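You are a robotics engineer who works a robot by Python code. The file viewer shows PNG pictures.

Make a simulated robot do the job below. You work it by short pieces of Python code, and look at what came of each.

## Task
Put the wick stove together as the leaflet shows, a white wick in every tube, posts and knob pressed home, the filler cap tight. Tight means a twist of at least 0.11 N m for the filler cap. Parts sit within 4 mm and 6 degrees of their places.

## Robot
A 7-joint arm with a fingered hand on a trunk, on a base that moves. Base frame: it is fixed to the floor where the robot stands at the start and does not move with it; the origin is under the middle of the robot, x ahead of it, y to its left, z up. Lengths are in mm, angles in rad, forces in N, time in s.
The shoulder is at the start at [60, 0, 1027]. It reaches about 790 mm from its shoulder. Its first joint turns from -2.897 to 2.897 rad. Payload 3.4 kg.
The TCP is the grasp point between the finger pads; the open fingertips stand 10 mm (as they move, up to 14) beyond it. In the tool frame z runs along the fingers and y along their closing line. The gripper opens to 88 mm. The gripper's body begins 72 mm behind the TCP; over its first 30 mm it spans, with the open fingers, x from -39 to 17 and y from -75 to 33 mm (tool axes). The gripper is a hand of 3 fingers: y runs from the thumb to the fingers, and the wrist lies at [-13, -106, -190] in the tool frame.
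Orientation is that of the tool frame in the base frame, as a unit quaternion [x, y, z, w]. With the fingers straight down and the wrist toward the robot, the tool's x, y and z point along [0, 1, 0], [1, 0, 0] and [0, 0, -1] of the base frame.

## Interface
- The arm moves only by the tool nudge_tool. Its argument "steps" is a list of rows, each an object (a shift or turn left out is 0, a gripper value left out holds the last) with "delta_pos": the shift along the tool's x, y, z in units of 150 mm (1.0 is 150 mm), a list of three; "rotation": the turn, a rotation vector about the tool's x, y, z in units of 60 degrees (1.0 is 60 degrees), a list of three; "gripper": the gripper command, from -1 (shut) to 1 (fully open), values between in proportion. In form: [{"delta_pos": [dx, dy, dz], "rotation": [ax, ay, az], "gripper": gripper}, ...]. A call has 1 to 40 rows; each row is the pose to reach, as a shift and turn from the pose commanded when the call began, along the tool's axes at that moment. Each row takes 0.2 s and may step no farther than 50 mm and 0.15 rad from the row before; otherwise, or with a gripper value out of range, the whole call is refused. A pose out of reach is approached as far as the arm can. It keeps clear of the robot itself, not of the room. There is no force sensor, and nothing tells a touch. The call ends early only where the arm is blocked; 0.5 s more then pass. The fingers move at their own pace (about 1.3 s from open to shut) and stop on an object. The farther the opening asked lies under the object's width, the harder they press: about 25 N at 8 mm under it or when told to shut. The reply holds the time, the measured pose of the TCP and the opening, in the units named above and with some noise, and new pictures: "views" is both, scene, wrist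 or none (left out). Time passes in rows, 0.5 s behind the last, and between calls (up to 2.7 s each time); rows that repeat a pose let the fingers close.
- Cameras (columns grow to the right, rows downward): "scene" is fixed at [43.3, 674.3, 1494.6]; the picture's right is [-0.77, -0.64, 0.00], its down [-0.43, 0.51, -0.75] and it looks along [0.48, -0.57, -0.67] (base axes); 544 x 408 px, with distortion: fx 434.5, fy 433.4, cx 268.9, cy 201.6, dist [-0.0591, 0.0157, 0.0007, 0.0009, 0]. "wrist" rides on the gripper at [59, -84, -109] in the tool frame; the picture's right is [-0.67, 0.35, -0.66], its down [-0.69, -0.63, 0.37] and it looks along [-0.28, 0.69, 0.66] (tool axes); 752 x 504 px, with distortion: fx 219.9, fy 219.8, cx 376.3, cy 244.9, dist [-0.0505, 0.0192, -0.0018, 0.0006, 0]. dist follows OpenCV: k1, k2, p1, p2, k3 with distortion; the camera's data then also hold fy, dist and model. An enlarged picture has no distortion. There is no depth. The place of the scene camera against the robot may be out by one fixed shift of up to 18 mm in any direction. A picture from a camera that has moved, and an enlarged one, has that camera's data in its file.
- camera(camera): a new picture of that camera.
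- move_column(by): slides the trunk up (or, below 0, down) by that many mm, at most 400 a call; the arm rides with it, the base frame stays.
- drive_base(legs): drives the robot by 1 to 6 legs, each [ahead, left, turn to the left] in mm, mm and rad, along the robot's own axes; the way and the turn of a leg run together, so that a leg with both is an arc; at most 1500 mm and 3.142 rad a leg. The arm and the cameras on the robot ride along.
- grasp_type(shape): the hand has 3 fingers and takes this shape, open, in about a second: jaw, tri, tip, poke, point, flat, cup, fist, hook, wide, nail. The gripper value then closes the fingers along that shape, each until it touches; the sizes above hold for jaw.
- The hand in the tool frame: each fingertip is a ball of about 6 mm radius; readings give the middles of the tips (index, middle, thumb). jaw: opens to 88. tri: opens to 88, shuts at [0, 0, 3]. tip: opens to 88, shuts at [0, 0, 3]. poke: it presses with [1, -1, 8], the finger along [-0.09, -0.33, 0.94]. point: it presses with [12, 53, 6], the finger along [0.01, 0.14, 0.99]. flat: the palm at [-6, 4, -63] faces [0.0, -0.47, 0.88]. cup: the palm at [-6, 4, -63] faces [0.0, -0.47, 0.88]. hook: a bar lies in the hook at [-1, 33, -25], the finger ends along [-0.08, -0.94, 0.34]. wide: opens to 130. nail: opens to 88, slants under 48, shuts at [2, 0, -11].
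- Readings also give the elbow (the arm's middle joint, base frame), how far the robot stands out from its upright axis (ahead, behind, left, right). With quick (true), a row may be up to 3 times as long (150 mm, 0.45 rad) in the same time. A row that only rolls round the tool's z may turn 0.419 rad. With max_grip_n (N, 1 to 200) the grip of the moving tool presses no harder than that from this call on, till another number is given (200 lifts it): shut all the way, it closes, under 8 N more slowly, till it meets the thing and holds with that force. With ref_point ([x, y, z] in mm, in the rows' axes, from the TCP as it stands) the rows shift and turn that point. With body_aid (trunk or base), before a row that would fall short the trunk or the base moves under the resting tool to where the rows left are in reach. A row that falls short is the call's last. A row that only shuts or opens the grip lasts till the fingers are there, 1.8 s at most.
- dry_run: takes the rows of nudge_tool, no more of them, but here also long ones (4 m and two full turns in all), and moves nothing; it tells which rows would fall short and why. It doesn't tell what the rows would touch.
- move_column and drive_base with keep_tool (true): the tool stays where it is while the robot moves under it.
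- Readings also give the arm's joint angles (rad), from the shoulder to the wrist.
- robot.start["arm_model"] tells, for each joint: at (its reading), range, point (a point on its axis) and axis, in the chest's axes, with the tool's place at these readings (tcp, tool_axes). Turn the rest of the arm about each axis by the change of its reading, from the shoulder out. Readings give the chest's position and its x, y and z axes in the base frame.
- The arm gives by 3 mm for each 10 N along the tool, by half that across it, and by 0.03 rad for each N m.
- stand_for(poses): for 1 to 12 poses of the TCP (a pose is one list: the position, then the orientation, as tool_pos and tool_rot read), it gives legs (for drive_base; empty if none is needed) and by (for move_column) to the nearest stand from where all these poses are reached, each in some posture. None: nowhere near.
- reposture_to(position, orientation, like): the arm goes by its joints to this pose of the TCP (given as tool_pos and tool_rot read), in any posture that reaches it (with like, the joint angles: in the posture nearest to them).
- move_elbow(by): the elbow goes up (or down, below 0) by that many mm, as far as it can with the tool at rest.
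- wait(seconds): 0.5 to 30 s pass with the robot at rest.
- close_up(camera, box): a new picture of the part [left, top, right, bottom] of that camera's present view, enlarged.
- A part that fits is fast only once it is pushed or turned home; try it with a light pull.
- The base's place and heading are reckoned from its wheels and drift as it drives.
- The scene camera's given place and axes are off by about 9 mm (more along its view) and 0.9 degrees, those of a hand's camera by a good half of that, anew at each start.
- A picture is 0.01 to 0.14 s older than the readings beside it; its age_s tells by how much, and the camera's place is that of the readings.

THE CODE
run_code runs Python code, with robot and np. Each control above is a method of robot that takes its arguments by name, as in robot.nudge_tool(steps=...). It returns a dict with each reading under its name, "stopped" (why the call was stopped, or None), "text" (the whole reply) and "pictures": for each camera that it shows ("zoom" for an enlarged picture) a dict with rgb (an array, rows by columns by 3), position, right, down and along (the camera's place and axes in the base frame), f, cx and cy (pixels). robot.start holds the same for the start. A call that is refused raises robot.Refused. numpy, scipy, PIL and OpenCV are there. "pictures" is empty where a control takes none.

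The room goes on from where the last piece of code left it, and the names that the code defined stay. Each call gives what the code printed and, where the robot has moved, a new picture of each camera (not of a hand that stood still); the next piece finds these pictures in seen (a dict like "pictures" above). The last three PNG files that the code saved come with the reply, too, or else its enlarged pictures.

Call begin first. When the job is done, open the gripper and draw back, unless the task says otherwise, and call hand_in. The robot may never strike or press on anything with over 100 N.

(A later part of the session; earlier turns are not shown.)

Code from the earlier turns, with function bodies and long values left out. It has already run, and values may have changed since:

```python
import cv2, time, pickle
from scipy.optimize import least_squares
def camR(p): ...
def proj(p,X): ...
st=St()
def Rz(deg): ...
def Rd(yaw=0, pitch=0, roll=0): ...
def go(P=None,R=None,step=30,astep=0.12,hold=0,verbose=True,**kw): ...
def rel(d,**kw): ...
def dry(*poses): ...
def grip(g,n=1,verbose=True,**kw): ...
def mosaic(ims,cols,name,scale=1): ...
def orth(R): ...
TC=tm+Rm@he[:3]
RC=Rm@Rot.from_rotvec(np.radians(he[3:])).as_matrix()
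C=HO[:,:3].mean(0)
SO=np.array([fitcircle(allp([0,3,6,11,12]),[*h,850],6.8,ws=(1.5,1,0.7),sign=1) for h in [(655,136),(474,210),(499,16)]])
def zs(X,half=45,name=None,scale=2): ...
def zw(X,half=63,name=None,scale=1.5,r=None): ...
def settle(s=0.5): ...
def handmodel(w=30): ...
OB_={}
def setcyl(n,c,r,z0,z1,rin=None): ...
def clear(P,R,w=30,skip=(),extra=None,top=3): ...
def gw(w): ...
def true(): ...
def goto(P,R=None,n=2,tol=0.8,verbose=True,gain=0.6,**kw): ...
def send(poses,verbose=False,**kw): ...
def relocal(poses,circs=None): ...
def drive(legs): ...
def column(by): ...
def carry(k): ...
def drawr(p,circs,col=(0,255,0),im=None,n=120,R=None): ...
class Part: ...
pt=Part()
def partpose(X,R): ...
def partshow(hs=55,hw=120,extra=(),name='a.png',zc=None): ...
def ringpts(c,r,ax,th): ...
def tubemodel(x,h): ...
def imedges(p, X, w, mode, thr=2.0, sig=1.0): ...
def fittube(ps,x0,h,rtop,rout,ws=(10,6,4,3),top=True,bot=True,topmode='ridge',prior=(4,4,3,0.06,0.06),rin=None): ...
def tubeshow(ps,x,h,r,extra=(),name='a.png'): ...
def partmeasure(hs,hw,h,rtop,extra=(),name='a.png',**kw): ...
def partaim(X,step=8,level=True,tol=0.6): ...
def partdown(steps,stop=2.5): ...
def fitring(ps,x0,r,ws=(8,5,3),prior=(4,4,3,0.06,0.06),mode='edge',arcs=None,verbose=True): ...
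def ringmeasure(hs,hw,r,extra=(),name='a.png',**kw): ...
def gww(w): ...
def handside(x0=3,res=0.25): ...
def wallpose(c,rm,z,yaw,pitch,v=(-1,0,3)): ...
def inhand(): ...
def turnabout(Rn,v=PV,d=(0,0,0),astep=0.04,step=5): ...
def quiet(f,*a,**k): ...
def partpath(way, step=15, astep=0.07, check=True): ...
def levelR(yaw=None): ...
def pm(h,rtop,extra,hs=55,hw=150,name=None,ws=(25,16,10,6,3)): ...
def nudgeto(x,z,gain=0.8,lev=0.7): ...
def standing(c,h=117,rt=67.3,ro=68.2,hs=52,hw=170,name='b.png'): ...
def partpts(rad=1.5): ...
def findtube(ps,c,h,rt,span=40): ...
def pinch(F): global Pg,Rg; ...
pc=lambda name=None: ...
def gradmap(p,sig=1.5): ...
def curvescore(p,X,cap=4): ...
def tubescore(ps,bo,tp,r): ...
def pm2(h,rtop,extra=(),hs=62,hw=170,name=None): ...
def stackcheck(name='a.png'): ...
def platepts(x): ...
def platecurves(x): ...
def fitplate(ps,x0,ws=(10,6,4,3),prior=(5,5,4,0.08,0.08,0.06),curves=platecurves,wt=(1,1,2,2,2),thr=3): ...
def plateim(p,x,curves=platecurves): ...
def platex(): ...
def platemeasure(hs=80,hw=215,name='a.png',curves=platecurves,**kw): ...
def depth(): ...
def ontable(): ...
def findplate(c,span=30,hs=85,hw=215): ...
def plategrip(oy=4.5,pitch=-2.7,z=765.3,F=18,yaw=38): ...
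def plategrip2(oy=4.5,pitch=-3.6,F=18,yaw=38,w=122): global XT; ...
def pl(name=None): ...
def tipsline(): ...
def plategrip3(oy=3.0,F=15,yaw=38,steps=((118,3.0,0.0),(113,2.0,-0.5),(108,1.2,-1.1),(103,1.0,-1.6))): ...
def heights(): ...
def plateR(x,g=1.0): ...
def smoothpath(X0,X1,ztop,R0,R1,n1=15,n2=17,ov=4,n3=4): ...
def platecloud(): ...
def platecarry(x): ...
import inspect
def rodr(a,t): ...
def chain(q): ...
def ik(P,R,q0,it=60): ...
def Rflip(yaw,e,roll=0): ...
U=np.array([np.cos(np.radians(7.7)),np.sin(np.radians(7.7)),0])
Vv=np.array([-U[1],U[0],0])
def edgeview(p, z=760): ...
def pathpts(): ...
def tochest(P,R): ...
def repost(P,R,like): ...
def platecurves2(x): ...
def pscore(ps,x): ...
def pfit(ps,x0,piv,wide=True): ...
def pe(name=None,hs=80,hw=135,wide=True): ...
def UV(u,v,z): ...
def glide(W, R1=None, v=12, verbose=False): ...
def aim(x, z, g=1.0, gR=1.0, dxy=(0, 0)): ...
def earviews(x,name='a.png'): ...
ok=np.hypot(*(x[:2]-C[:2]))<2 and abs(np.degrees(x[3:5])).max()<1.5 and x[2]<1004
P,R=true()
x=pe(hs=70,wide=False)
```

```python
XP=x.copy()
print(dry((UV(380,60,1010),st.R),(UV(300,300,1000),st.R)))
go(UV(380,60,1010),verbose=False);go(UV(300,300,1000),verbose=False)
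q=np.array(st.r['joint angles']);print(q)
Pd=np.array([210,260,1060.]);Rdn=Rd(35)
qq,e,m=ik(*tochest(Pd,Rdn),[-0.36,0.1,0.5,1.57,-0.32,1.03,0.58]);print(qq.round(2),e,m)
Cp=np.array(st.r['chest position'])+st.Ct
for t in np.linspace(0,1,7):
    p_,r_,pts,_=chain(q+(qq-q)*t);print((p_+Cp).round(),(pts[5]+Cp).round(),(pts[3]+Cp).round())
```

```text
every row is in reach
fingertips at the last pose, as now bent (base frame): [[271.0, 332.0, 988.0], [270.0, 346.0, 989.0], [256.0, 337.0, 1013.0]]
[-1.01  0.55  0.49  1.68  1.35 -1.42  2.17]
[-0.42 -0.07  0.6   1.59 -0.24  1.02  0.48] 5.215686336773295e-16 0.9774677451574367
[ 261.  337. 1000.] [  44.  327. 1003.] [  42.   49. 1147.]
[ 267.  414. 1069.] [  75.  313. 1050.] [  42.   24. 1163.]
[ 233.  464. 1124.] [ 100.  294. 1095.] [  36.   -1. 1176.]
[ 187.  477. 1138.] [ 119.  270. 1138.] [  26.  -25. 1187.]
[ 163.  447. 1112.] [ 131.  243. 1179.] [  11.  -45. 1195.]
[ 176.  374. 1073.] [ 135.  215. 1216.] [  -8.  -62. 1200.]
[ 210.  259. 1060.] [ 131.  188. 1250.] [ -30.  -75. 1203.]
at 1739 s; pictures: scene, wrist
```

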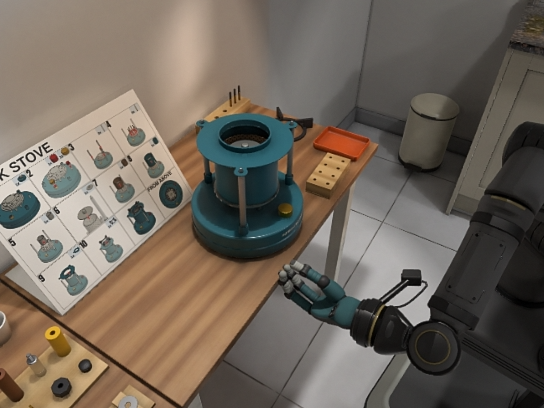

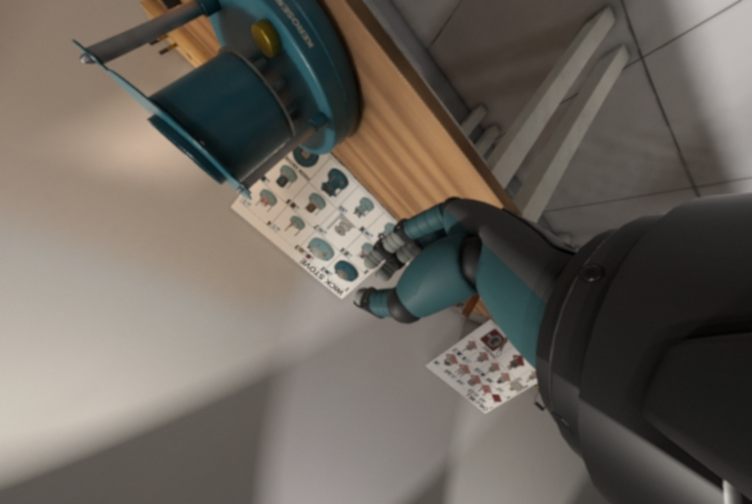

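```python
repost(Pd,Rdn,qq)
column(86)
go([230,60,1100],Rd(20),verbose=False)
drive([[225,0,0]])
print(st.r['joint angles'])
relocal([([560,150,1075],Rd(25)),([550,230,1070],Rd(35))],circs=[])
print(st.Ct,st.r['joint angles'])
```

```text
None [-0.524, -0.066, 0.499, 1.59, -0.255, 1.025, 0.492]
repost t 1742.6 P [ 209.65  259.85 1059.58] dev [-0.35 -0.15 -0.42] aerr [ 0.14  0.05 -0.17] w 17.5 stop None
column None [-86.5, -98.9, 1024.7] tool moved [0.21 0.59 0.28] aerr [ 0.17  0.03 -0.17]
None [129.2, -98.6, 0.005]
after drive t 1749.9 P [ 448.23   62.36 1098.86] dev [ 1.32  0.08 -0.15] aerr [-0.11  0.03  0.03] w 17.5 stop None
[-0.365, -0.571, 0.136, 2.162, -0.024, 0.909, 0.162]
view 45
loc [ 4.02 -0.66 -0.43 -0.01 -0.01 -0.01] nleaf 85 nedge 0 med 0.42
view 46
loc [ 4.21 -0.7  -0.26 -0.01  0.11  0.01] nleaf 62 nedge 0 med 0.43
dth [-0.01  0.01] res [[-0.09  0.02 -0.09]
 [ 0.09 -0.02  0.09]]
relocal t 1754.4 P [ 555.72  229.19 1071.53] dev [ 1.61 -0.13  1.88] aerr [-0.1   0.28 -0.21] w 17.5 stop None
[-1.18  0.36  0.37] [-0.44, 0.155, 0.318, 1.583, -0.18, 0.778, 0.22]
at 1754 s; pictures: scene, wrist, 3254_zoom.png, 3255_zoom.png, 3256_zoom.png
```

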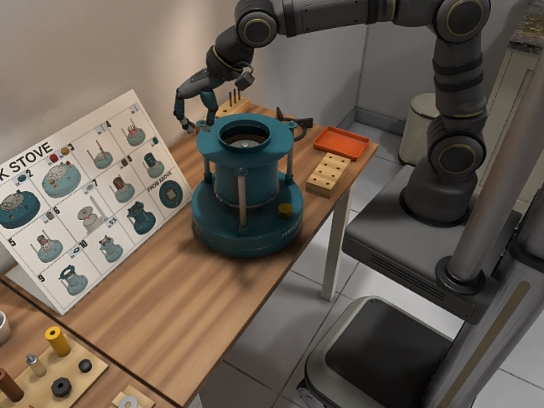

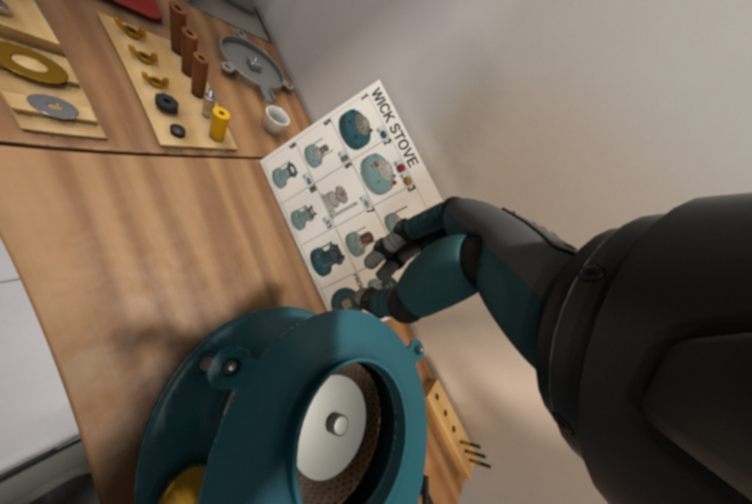

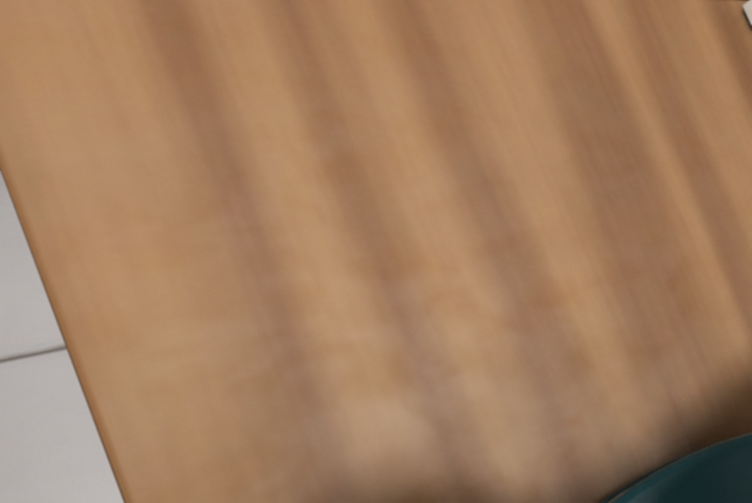

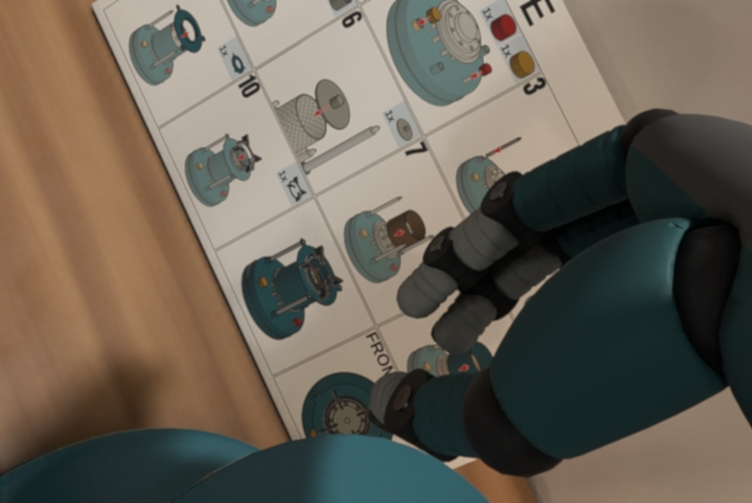

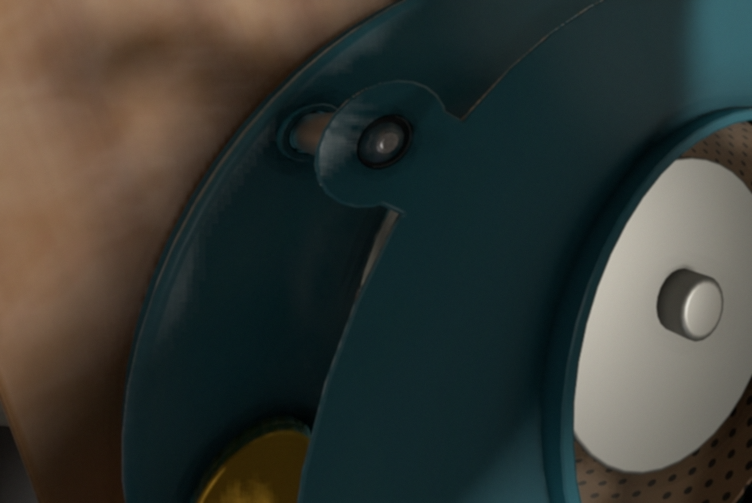

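```python
setcyl('top',C,126,840,1008);OB_.pop('collar',None)
for k in ['osl','isl','cas','disc','disck']+['W%d'%i for i in range(8)]: OB_.pop(k,None)
TV=np.array([712.5,-245,768.])
grip(1,verbose=False);st.off=np.zeros(3)
for P_,R_ in (([705,-240,850],Rd(-37)),([705,-240,850],Rd(20)),([690,-250,850],Rd(-70))): print(clear(P_,R_,88),dry(([600,-100,1075],Rd(0)),([690,-230,1000],R_),(P_,R_))[:60])
go([600,-100,1075],Rd(0),verbose=False);go([690,-230,1000],Rd(-20),verbose=False);go([705,-240,850],Rd(-37));settle()
tv1=zw(TV+[0,0,12],160);tvs=zs(TV+[0,0,10],36);mosaic([tv1['rgb'],cv2.resize(tvs['rgb'],(672,504))],2,'a.png',1.25)
```

```text
[(40.5, 'trivet'), (80.5, 'table'), (82.3, 'tray')] every row is in reach
fingertips at the last pose, as now be
[(40.5, 'trivet'), (74.0, 'tray'), (80.5, 'table')] every row is in reach
fingertips at the last pose, as now be
[(40.5, 'trivet'), (80.5, 'table'), (88.7, 'tray')] every row is in reach
fingertips at the last pose, as now be
 t 1763.2 P [ 705.63 -241.67  851.33] dev [ 0.63 -1.67  1.33] aerr [-0.34  0.24  0.13] w 87.0 stop None
at 1764 s; pictures: scene, wrist, a.png
```

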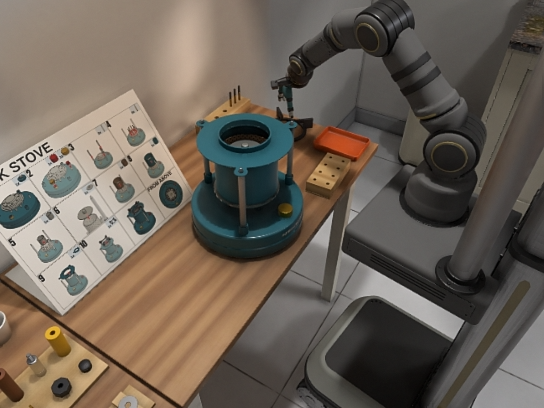

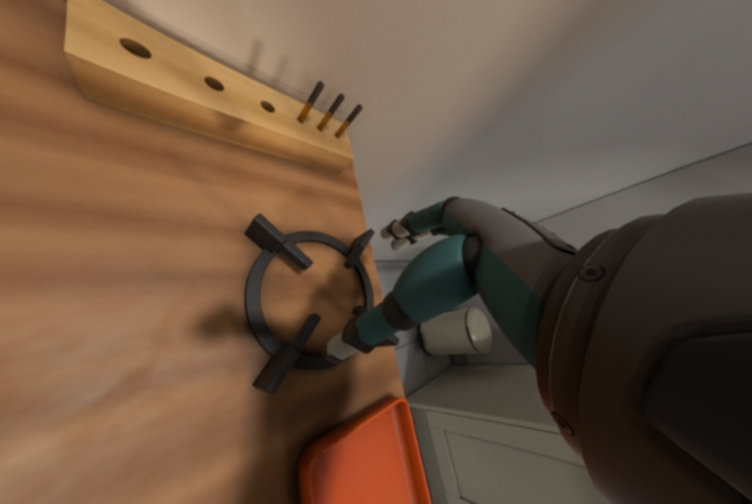

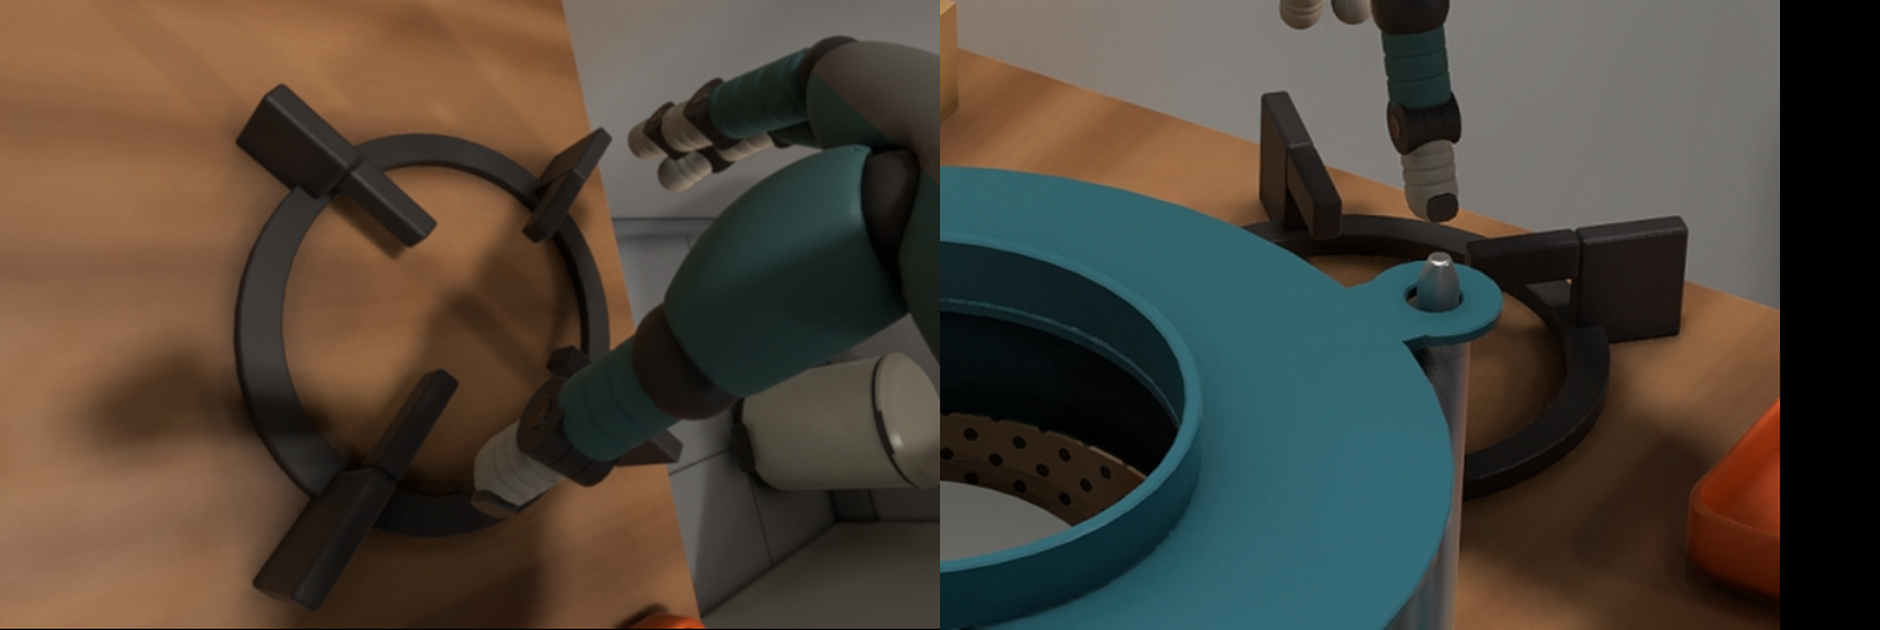

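```python
go([735,-235,860],Rd(10));settle();tv2=zw(TV+[0,0,12],170);tvs=zs(TV+[0,0,10],36)
go([715,-275,860],Rd(-70));settle();tv3=zw(TV+[0,0,12],170)
TP=dict(ri=57,ro=67.5,h=7,ra=32,r0=63,r1=92,H=31,Ha=19,t=6)
def trivsegs(x,tp=None):
    tp=tp or TP;Q=platepts(x);out=[];th=np.linspace(0,2*np.pi,120)
    for r in (tp['ri'],tp['ro']): out.append(np.stack([r*np.cos(th),r*np.sin(th),0*th+tp['h']],1))
    s=np.linspace(0.12,0.88,12)[:,None]
    for k in range(4):
        M=Rz(90*k)
        for sg in (1,-1):
            y=sg*tp['t']/2
            for a,b in (([tp['ra'],y,tp['H']],[tp['r1'],y,tp['H']]),([tp['r1'],y,tp['H']],[tp['r1'],y,0]),([tp['ra'],y,tp['H']],[tp['ra'],y,tp['Ha']]),([tp['ra'],y,tp['Ha']],[tp['r0'],y,tp['Ha']]),([tp['ro'],y,0],[tp['r1'],y,0])):
                out.append((np.array(a)*(1-s)+np.array(b)*s)@M.T)
    return [x[:3]+X@Q.T for X in out]
def trivim(p,x,tp=None):
    im=p['rgb'].copy()
    for X in trivsegs(x,tp):
        for u in proj(p,X):
            if abs(u).max()<3000: cv2.circle(im,(int(round(u[0])),int(round(u[1]))),0,(0,255,0),-1)
    return cv2.resize(im,(int(im.shape[1]*504/im.shape[0]),504))
XV=np.array([712.5,-245,760,0,0,np.radians(53)])
mosaic([trivim(p,XV) for p in (tv1,tv2,tv3,tvs)],2,'a.png',1.25)
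```

```text
t 1765.6 P [ 736.15 -234.36  861.18] dev [1.15 0.64 1.18] aerr [-0.32 -0.02  0.18] w 87.0 stop None
 t 1769.1 P [ 716.79 -274.33  861.06] dev [1.79 0.67 1.06] aerr [ 0.13 -0.17 -0.13] w 87.0 stop None
at 1770 s; pictures: scene, wrist, a.png
```

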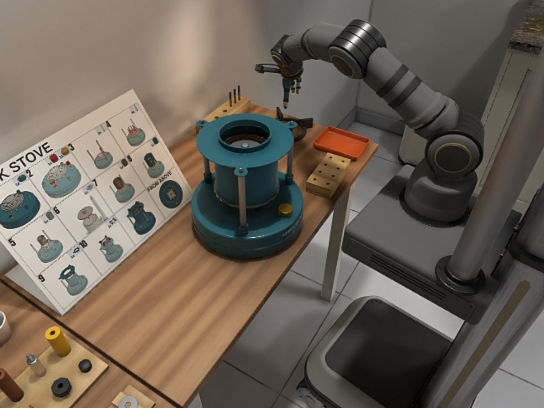

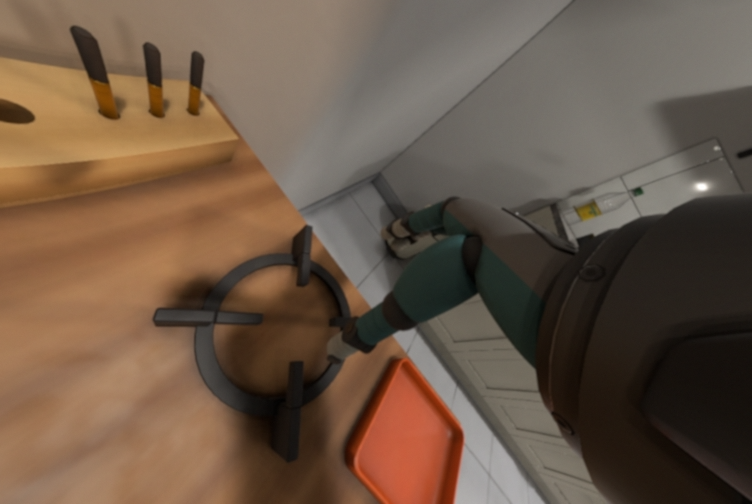

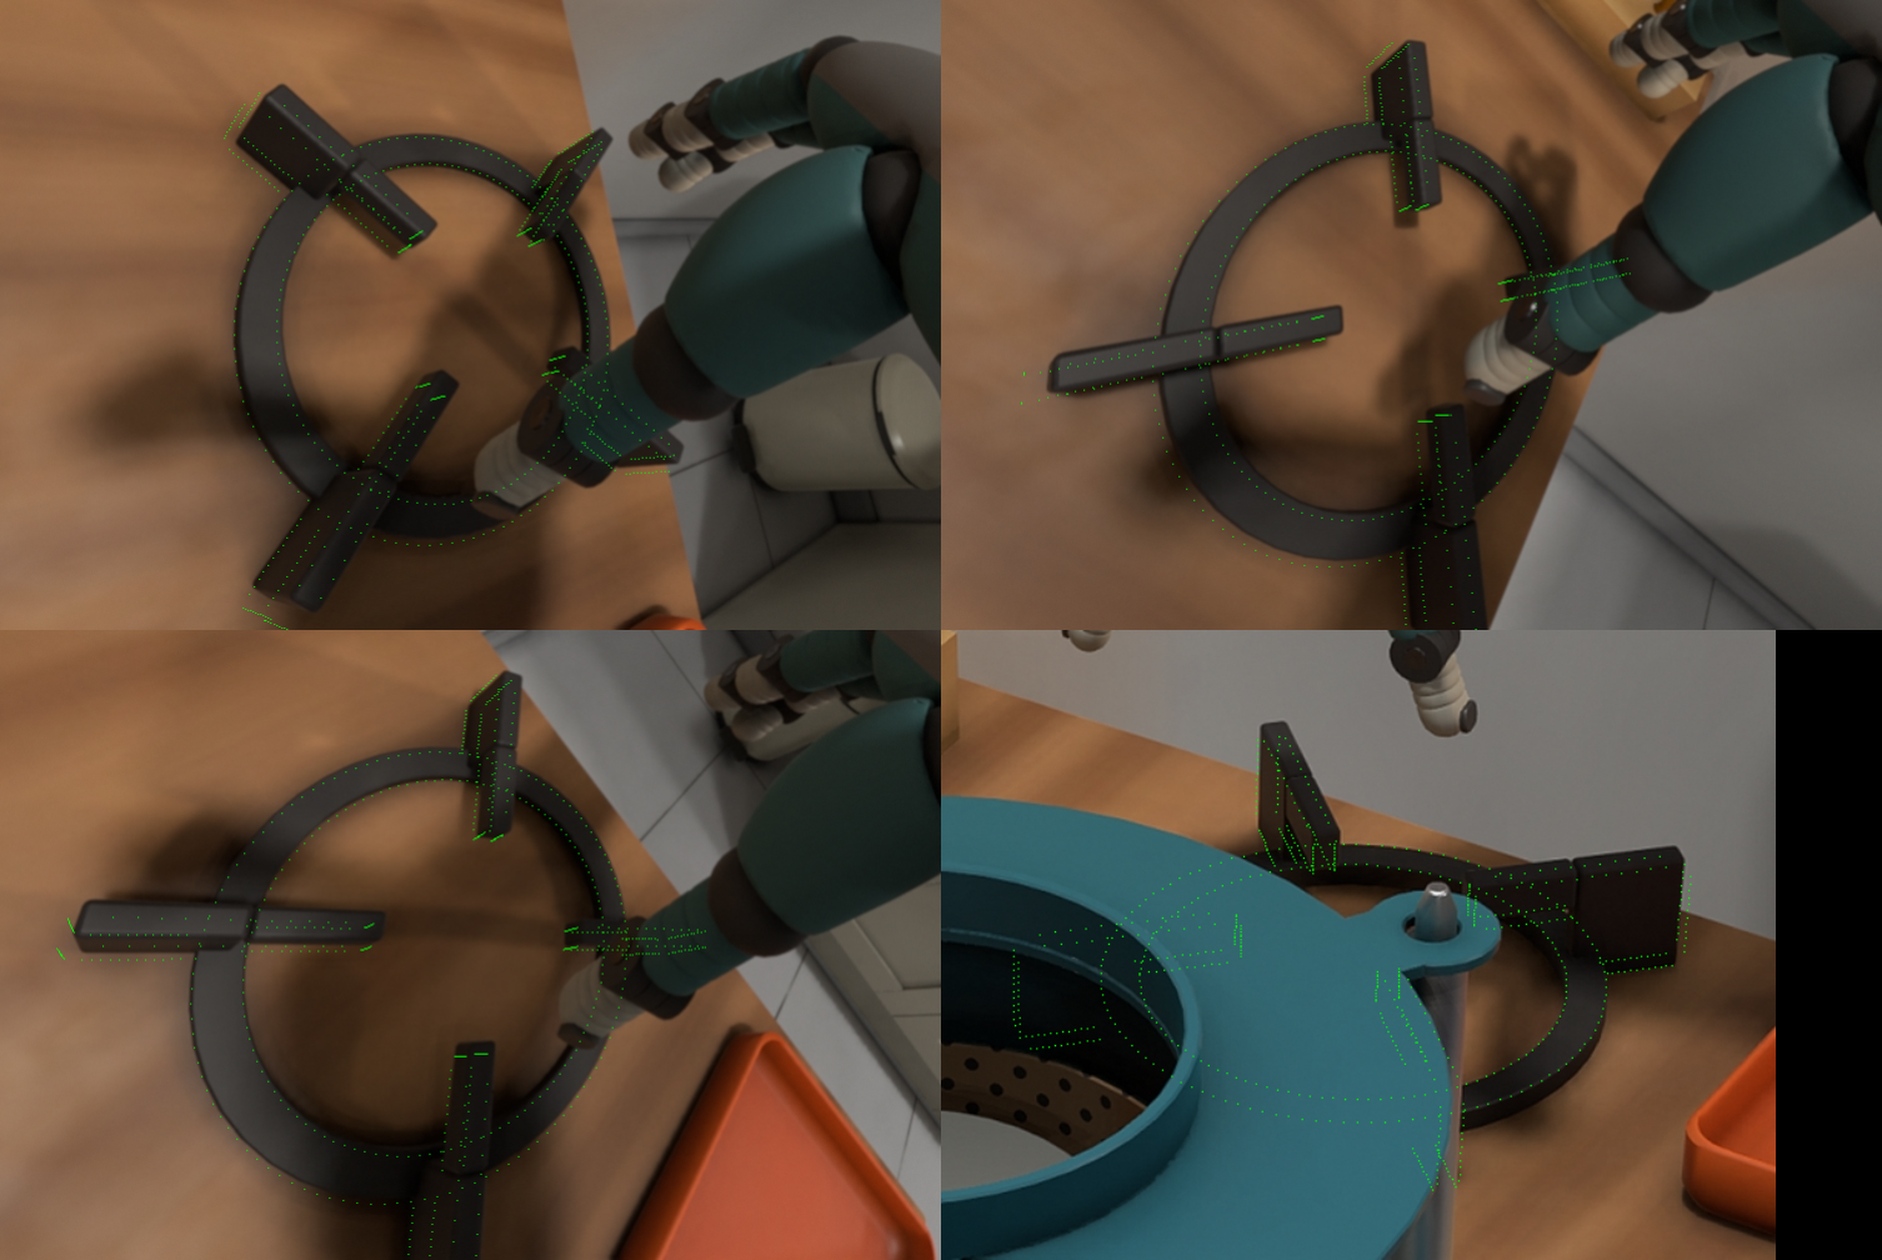

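```python
TK=['ri','ro','h','ra','r0','r1','H','Ha','t']
def trivgeo(tp):
    # returns convex pieces (vertex arrays) and edge curves in the trivet frame
    pcs=[];ed=[];th=np.linspace(0,2*np.pi,49);s=np.linspace(0.15,0.85,9)[:,None]
    for a,b in zip(th,th[1:]): pcs.append(np.array([[r*np.cos(t),r*np.sin(t),z] for t in (a,b) for r in (tp['ri'],tp['ro']) for z in (0,tp['h'])]))
    th=np.linspace(0,2*np.pi,130)
    for r in (tp['ri'],tp['ro']):
        for z in (0,tp['h']): ed.append(np.stack([r*np.cos(th),r*np.sin(th),0*th+z],1))
    for k in range(4):
        M=Rz(90*k)
        for (xa,xb,za,zb) in ((tp['r0'],tp['r1'],0,tp['H']),(tp['ra'],tp['r0']+1,tp['Ha'],tp['H'])):
            Vx=np.array([[x_,y_,z_] for x_ in (xa,xb) for y_ in (-tp['t']/2,tp['t']/2) for z_ in (za,zb)])@M.T;pcs.append(Vx)
            for i in range(8):
                for bit in (1,2,4):
                    if not i&bit: ed.append(Vx[i]*(1-s[::(3 if bit==2 else 1)])+Vx[i|bit]*s[::(3 if bit==2 else 1)])
    return pcs,ed
def silmask(p,pcs):
    m=np.zeros(p['rgb'].shape[:2],np.uint8);uv=proj(p,np.concatenate(pcs)).reshape(-1,8,2)
    for u in uv:
        if abs(u).max()<5000: cv2.fillConvexPoly(m,cv2.convexHull(np.round(u*16).astype(np.int32)),1,shift=4)
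    return m
def handmask(p,P,R,w):
    S=handmodel(w);X=P+S[:,:3]@R.T;m=np.zeros(p['rgb'].shape[:2],np.uint8);d=(X-p['position'])@p['along']
    for u,r,dd in zip(proj(p,X),S[:,3],d):
        if dd>25 and abs(u).max()<3000 and r<21: cv2.circle(m,(int(u[0]),int(u[1])),int((r+3)*p['f']/dd*1.15),1,-1)
    return m
def fittriv(ps,x0,tp,free=(),ws=(14,8,5,3),prior=(5,5,4,0.08,0.08,0.08),thr=2.5):
    x=np.array(x0,float);tp=dict(tp);tp0=dict(tp)
    for w in ws:
        pcs,ed=trivgeo(tp);Q=platepts(x);obs=[];off=np.cumsum([0]+[len(e) for e in ed])
        for p in ps:
            m=silmask(p,[x[:3]+c@Q.T for c in pcs]);H_,W_=m.shape;I_=[];q_=[];n_=[]
            for k,E in enumerate(ed):
                X=x[:3]+E@Q.T
                if ((X-p['position'])@p['along']).min()<15: continue
                uv=proj(p,X);t=np.gradient(uv,axis=0);t/=np.linalg.norm(t,axis=1)[:,None]+1e-9;n=np.stack([t[:,1],-t[:,0]],1)
                def at(m,u): return m[np.clip(np.round(u[:,1]).astype(int),0,H_-1),np.clip(np.round(u[:,0]).astype(int),0,W_-1)]
                sil=(at(m,uv+1.6*n)!=at(m,uv-1.6*n))&(at(m,uv+(w+1)*n)!=at(m,uv-(w+1)*n))
                if '_hm' in p: sil&=at(p['_hm'],uv)==0
                if not sil.any(): continue
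                q,n,ok=imedges(p,X,w,'edge',thr=thr);ok&=sil
                I_+=list(off[k]+np.nonzero(ok)[0]);q_+=list(q[ok]);n_+=list(n[ok])
            if I_: obs.append((p,np.array(I_),np.array(q_),np.array(n_),np.linalg.norm(p['position']-x[:3])/p['f']))
        E0=np.concatenate(ed)
        def f(v,split=False):
            t2=dict(tp);t2.update(zip(free,v[6:]));E=np.concatenate(trivgeo(t2)[1]) if free else E0;X=v[:3]+E@platepts(v).T
            e=[((proj(p,X[I])-q)*n).sum(1)*sc/0.3 for p,I,q,n,sc in obs]
            if split: return e
            return np.concatenate(e+[(v[:6]-x0)/prior,[(v[6+i]-tp0[k])/3 for i,k in enumerate(free)]])
        v=least_squares(f,np.r_[x,[tp[k] for k in free]],loss='cauchy',x_scale=np.r_[1,1,1,.01,.01,.01,np.ones(len(free))]).x;x=v[:6];tp.update(zip(free,v[6:]))
    e=f(v,True);fittriv.med=np.median(abs(np.concatenate(e)))*0.3;fittriv.n=[len(k) for k in e]
    return x,tp
def trivim(p,x,tp=None):
    im=p['rgb'].copy();pcs,_=trivgeo(tp or TP);m=silmask(p,[x[:3]+c@platepts(x).T for c in pcs])
    e=(m>0)&(cv2.erode(m,np.ones((3,3),np.uint8))==0);yy,xx=np.nonzero(e);k=(yy+xx)%3==0;im[yy[k],xx[k]]=(0,255,0)
    return cv2.resize(im,(int(im.shape[1]*504/im.shape[0]),504))
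for p in (tv1,tv2,tv3):
    Rt=orth(camR(p))@RC.T;p['_hm']=handmask(p,p['position']-Rt@TC,Rt,88)
TP.update(H=33,ra=30,r1=90,Ha=21)
XV,TP=fittriv([tv1,tv2,tv3],np.array([713.5,-246,760,0,0,np.radians(53)]),TP,free=TK,prior=(5,5,0.1,0.001,0.001,0.08))
print(XV[:3],np.degrees(XV[3:]),{k:round(float(v),1) for k,v in TP.items()},fittriv.med,fittriv.n)
mosaic([trivim(p,XV) for p in (tv1,tv2,tv3,tvs)],2,'a.png',1.25)
```

```text
[ 714.02 -245.11  763.46] [-0.04  0.   52.52] {'ri': 56.2, 'ro': 67.3, 'h': 5.4, 'ra': 30.1, 'r0': 61.2, 'r1': 88.5, 'H': 32.1, 'Ha': 21.8, 't': 7.3} 0.23373345370297433 [350, 371, 378]
at 1770 s; pictures: a.png
```

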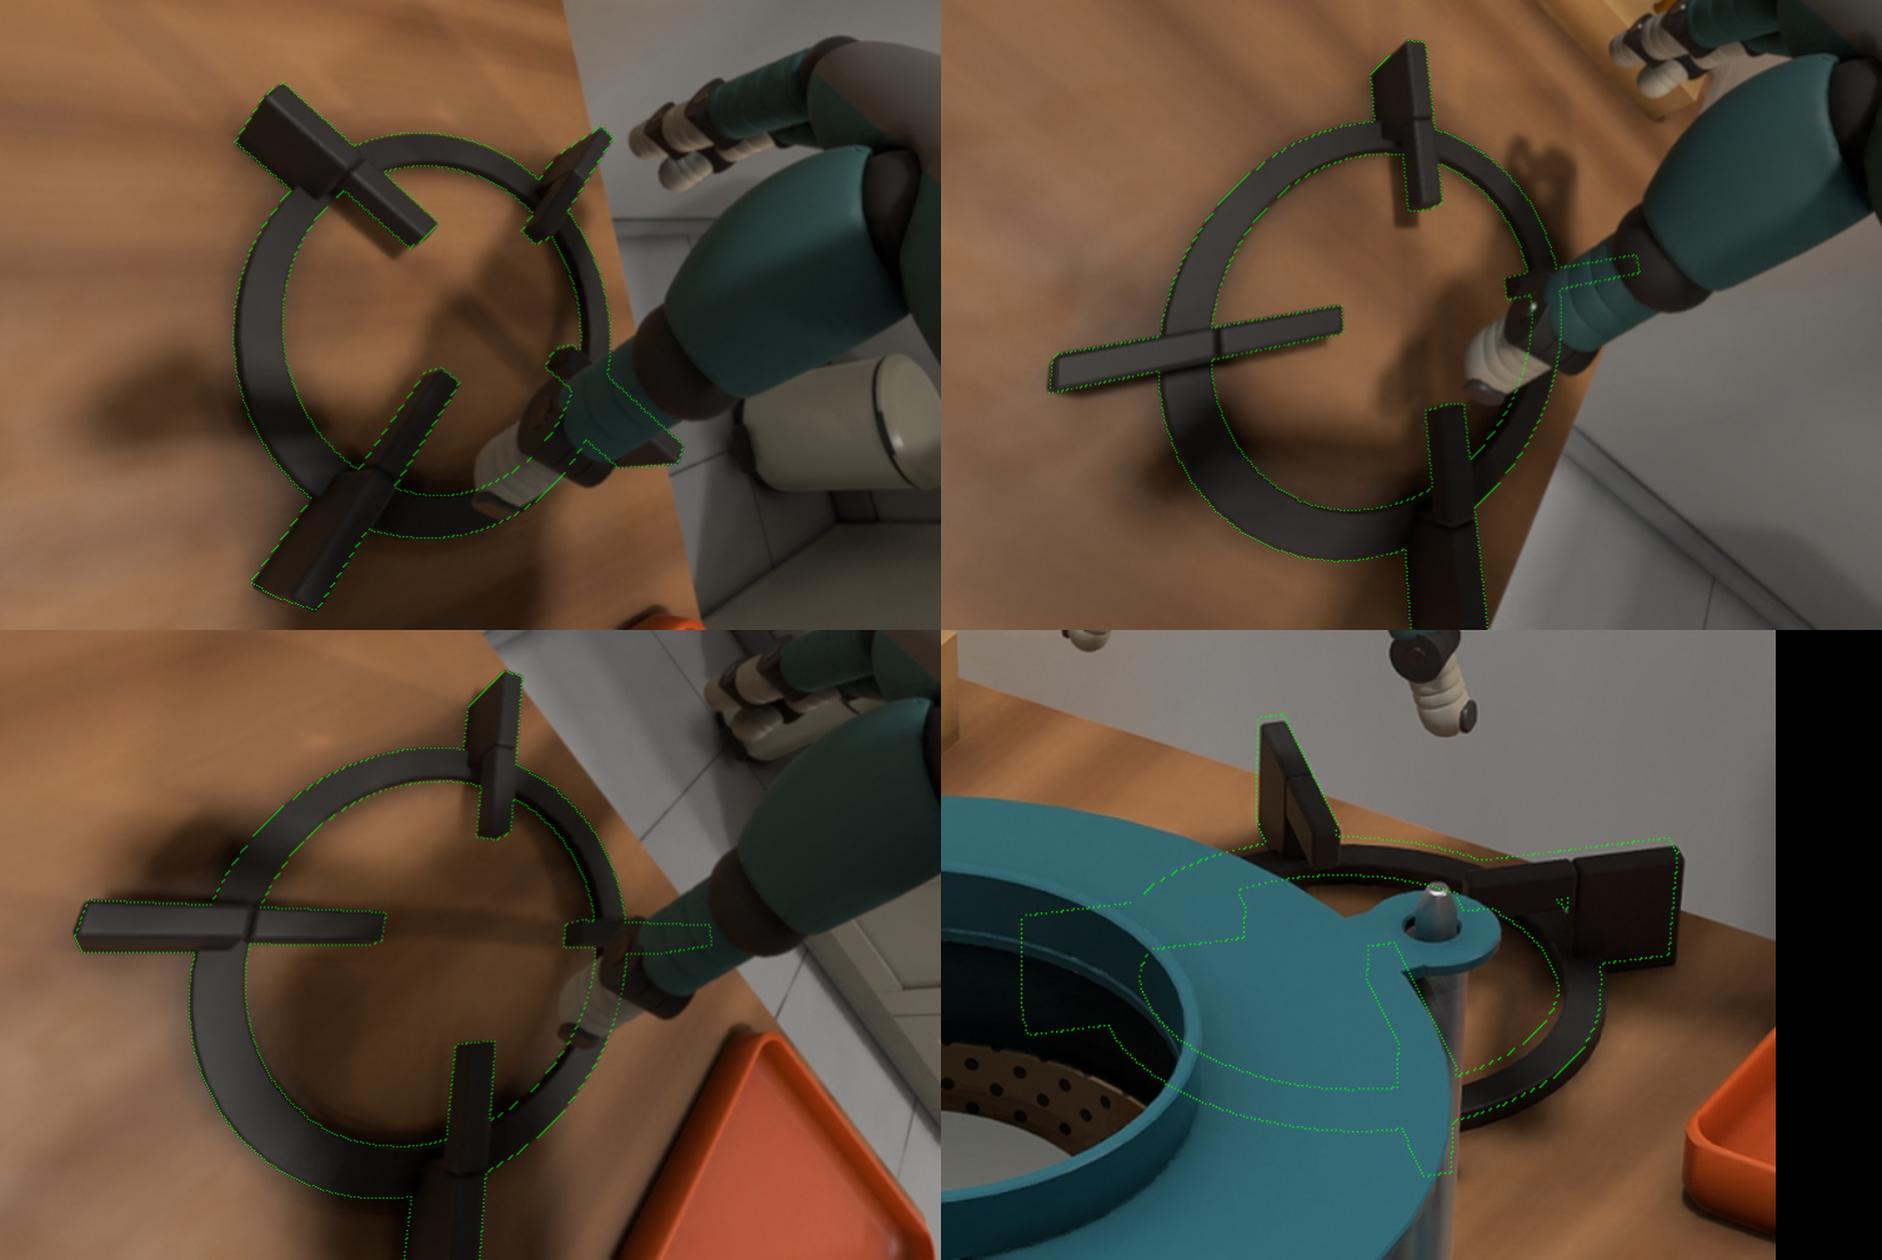

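```python
src=inspect.getsource(fittriv)
def stovemask(p):
    m=np.zeros(p['rgb'].shape[:2],np.uint8);th=np.linspace(0,2*np.pi,60)
    uv=np.concatenate([proj(p,ringpts([C[0],C[1],z],104,[0,0,1],th)) for z in (900,998)]);cv2.fillConvexPoly(m,cv2.convexHull(uv.astype(np.int32)),1)
    for k in range(3):
        uv=np.concatenate([proj(p,ringpts([*SO[k][:2],z],15,[0,0,1],th)) for z in (900,1003)]);cv2.fillConvexPoly(m,cv2.convexHull(uv.astype(np.int32)),1)
    return m
tvs['_hm']=stovemask(tvs)
TP.update(ri=57.3,ro=68.5,ra=30.6,r0=62.4,r1=90,H=33.5,Ha=22.5,h=6)
XV,TP=fittriv([tv1,tv2,tv3,tvs,tvs],np.array([714.5,-246.5,760.7,0,0,np.radians(52.5)]),TP,free=TK,ws=(8,5,3),prior=(5,5,0.002,0.00001,0.00001,0.08))
print(XV[:3],np.degrees(XV[3:]),{k:round(float(v),1) for k,v in TP.items()},fittriv.med,fittriv.n)
yawT=np.degrees(XV[5])-90;RT=Rd(yawT)
PT_=XV[:3]-41.5*RT[:,0]+[0,0,31.5]
print(clear(PT_,RT,30,skip=('trivet',)))
go([*PT_[:2],850],RT,verbose=False);grip(gw(26),verbose=False)
goto(PT_+[0,0,20],RT)
goto(PT_,RT,step=6,tol=0.6)
def te(name=None,hw=190,scene=True,ws=(14,8,5,3),x0=None,prior=(5,5,4,0.1,0.1,0.08)):
    P,R=true();x0=platex() if x0 is None else x0;b=zw(x0[:3]+[0,0,12],hw);b['_hm']=handmask(b,P,R,st.r['width']);ps=[b]
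    if scene:
        a=zs(x0[:3]+[0,0,12],45 if x0[2]<900 else 60);a['_hm']=handmask(a,P,R,st.r['width'])
        if x0[2]<900 and x0[1]<-100: a['_hm']|=stovemask(a)
        ps.append(a)
    x,_=fittriv(ps,x0,TP,ws=ws,prior=prior);pt.top=R.T@(x[:3]-P);pt.Q=R.T@platepts(x)
    tips=[(platepts(x).T@(P+R@np.array(t)-x[:3])).round(1).tolist() for t in st.r['fingertips']]
    nrm=platepts(x)[:,2]
    print('t %.1f'%st.r['t'],x[:3].round(1),'droop %.1f side %.1f yaw %.1f med %.2f'%(np.degrees(nrm@R[:,0]),np.degrees(nrm@R[:,1]),np.degrees(x[5]),fittriv.med),fittriv.n,'inhand',pt.top.round(1),'dev',(P-st.P).round(1),'w',st.r['width'],tips)
    if name: mosaic([np.pad(i,((0,0),(0,752-i.shape[1]),(0,0))) for i in [trivim(p,x) for p in ps]],2,name,1.25)
    te.ps=ps;return x
x=te('a.png',x0=XV)
```

```text
[ 714.   -246.45  760.7 ] [-0.   -0.   52.49] {'ri': 56.9, 'ro': 68.5, 'h': 4.9, 'ra': 30.6, 'r0': 62.5, 'r1': 89.8, 'H': 31.9, 'Ha': 22.5, 't': 7.6} 0.3010260779981109 [339, 252, 360, 122, 122]
[(22.7, 'table'), (49.3, 'tray'), (137.4, 'wblock')]
at [ 688.39 -278.87  812.15] miss [-0.34  0.5  -0.05] off [ 0.29 -0.05  0.26] aerr [-0.26  0.17 -0.07] w 26.7
at [ 688.52 -278.89  791.94] miss [-0.21  0.48 -0.26] off [ 0.36 -0.    0.34] aerr [-0.22  0.2  -0.06] w 26.7
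t 1777.0 [ 714.4 -246.6  760.4] droop -0.7 side -0.3 yaw 52.7 med 0.20 [324, 120] inhand [41.6  0.8 31.3] dev [0.4 0.  0.4] w 26.7 [[-33.7, -17.9, 28.8], [-48.6, -18.2, 28.0], [-41.3, 21.9, 30.0]]
Traceback (most recent call last):
  File "code242", line 30, in <module>
    x=te('a.png',x0=XV)
  File "code242", line 28, in te
    if name: mosaic([np.pad(i,((0,0),(0,752-i.shape[1]),(0,0))) for i in [trivim(p,x) for p in ps]],2,name,1.25)
                     ~~~~~~^^^^^^^^^^^^^^^^^^^^^^^^^^^^^^^^^^^^
ValueError: index can't contain negative values
at 1777 s; pictures: scene, wrist, 3285_zoom.png, 3286_zoom.png
```

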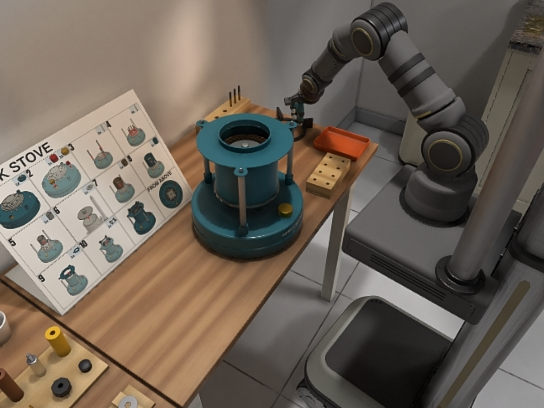

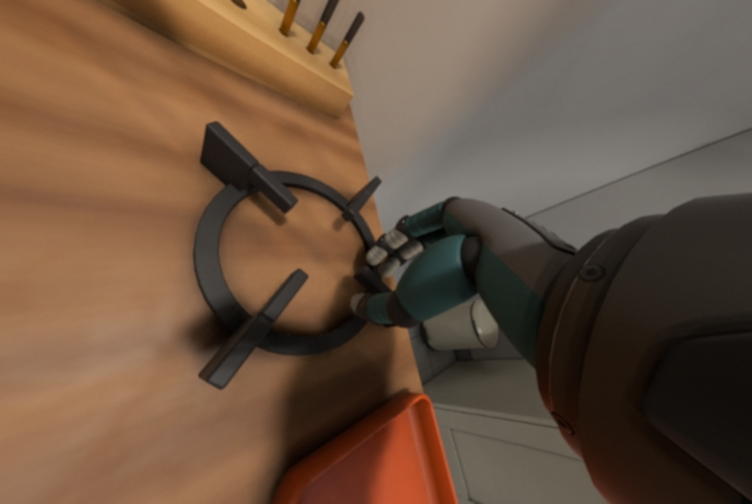

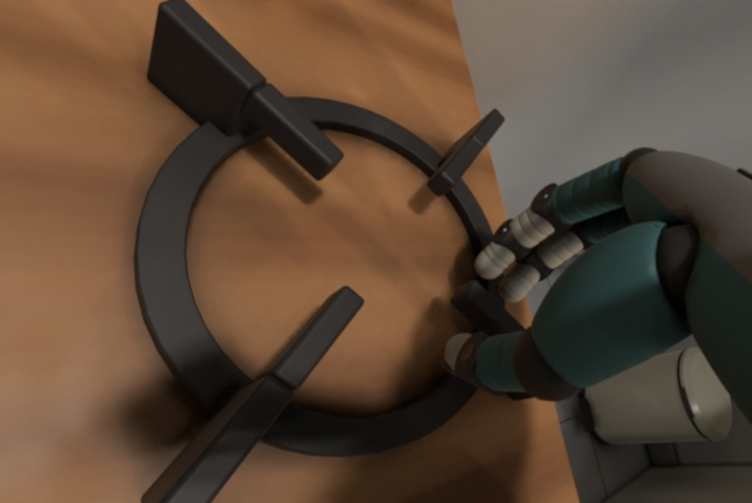

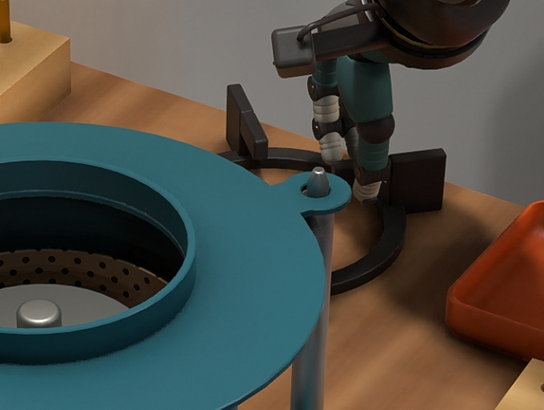

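```python
def te(name=None,hw=190,scene=True,ws=(14,8,5,3),x0=None,prior=(5,5,4,0.1,0.1,0.08)):
    P,R=true();x0=platex() if x0 is None else x0;b=zw(x0[:3]+[0,0,12],hw);b['_hm']=handmask(b,P,R,st.r['width']);ps=[b]
    if scene:
        a=zs(x0[:3]+[0,0,12],45 if x0[2]<900 else 60);a['_hm']=handmask(a,P,R,st.r['width'])
        if x0[2]<900 and x0[1]<-100: a['_hm']|=stovemask(a)
        ps.append(a)
    x,_=fittriv(ps,x0,TP,ws=ws,prior=prior);pt.top=R.T@(x[:3]-P);pt.Q=R.T@platepts(x)
    tips=[(platepts(x).T@(P+R@np.array(t)-x[:3])).round(1).tolist() for t in st.r['fingertips']]
    nrm=platepts(x)[:,2]
    print('t %.1f'%st.r['t'],x[:3].round(1),'droop %.1f side %.1f yaw %.1f med %.2f'%(np.degrees(nrm@R[:,0]),np.degrees(nrm@R[:,1]),np.degrees(x[5]),fittriv.med),fittriv.n,'inhand',pt.top.round(1),'dev',(P-st.P).round(1),'w',st.r['width'],tips)
    if name: mosaic([np.pad(i,((0,0),(0,756-i.shape[1]),(0,0))) for i in [trivim(p,x) for p in ps]],2,name,1.24)
    te.ps=ps;return x
rel(RT[:,1]*0.9-RT[:,0]*0.5+[0,0,-0.7],verbose=False)
grip(gw(12),verbose=False,max_grip_n=6);grip(-1,verbose=False,max_grip_n=6);settle(1);x=te(x0=XV)
grip(-1,verbose=False,max_grip_n=20);settle(1);x=te()
for i in range(2):
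    rel([0,0,2],verbose=False);x=te()
settle(2);x=te('a.png')
```

```text
t 1781.3 [ 715.  -246.4  759.8] droop -0.7 side -0.3 yaw 52.6 med 0.21 [330, 123] inhand [42.8 -0.5 30.7] dev [ 0.9 -0.6 -0.1] w 3.5 [[-35.8, -7.8, 28.1], [-50.2, -6.7, 28.3], [-42.2, 9.2, 27.8]]
t 1783.1 [ 714.8 -247.   759.8] droop -0.6 side -0.3 yaw 52.6 med 0.22 [329, 125] inhand [42.2 -0.4 30.5] dev [ 1.  -0.6 -0.3] w 2.3 [[-35.4, -6.8, 27.9], [-52.8, -6.2, 28.4], [-42.9, 6.8, 28.0]]
t 1783.8 [ 714.  -247.2  761.2] droop -0.1 side 0.4 yaw 52.5 med 0.21 [333, 121] inhand [41.5 -0.6 30.9] dev [ 0.7 -0.4 -0.5] w 2.5 [[-34.9, -6.7, 28.1], [-52.3, -6.1, 28.5], [-42.4, 6.9, 28.0]]
t 1784.4 [ 713.8 -248.1  762.4] droop 0.4 side 0.7 yaw 52.2 med 0.21 [328, 127] inhand [41.  -0.1 31.4] dev [ 0.4 -0.6 -0.7] w 2.8 [[-34.7, -6.2, 28.3], [-52.1, -5.7, 28.5], [-42.2, 7.6, 29.6]]
t 1786.4 [ 710.  -245.1  762.6] droop 0.6 side -0.5 yaw 58.7 med 0.26 [243, 104] inhand [40.8 -4.8 31.3] dev [ 0.5 -0.3 -0.8] w 1.3 [[-32.9, -7.1, 29.1], [-48.4, -6.8, 27.6], [-42.2, 8.5, 29.3]]
at 1786 s; pictures: scene, wrist, a.png
```

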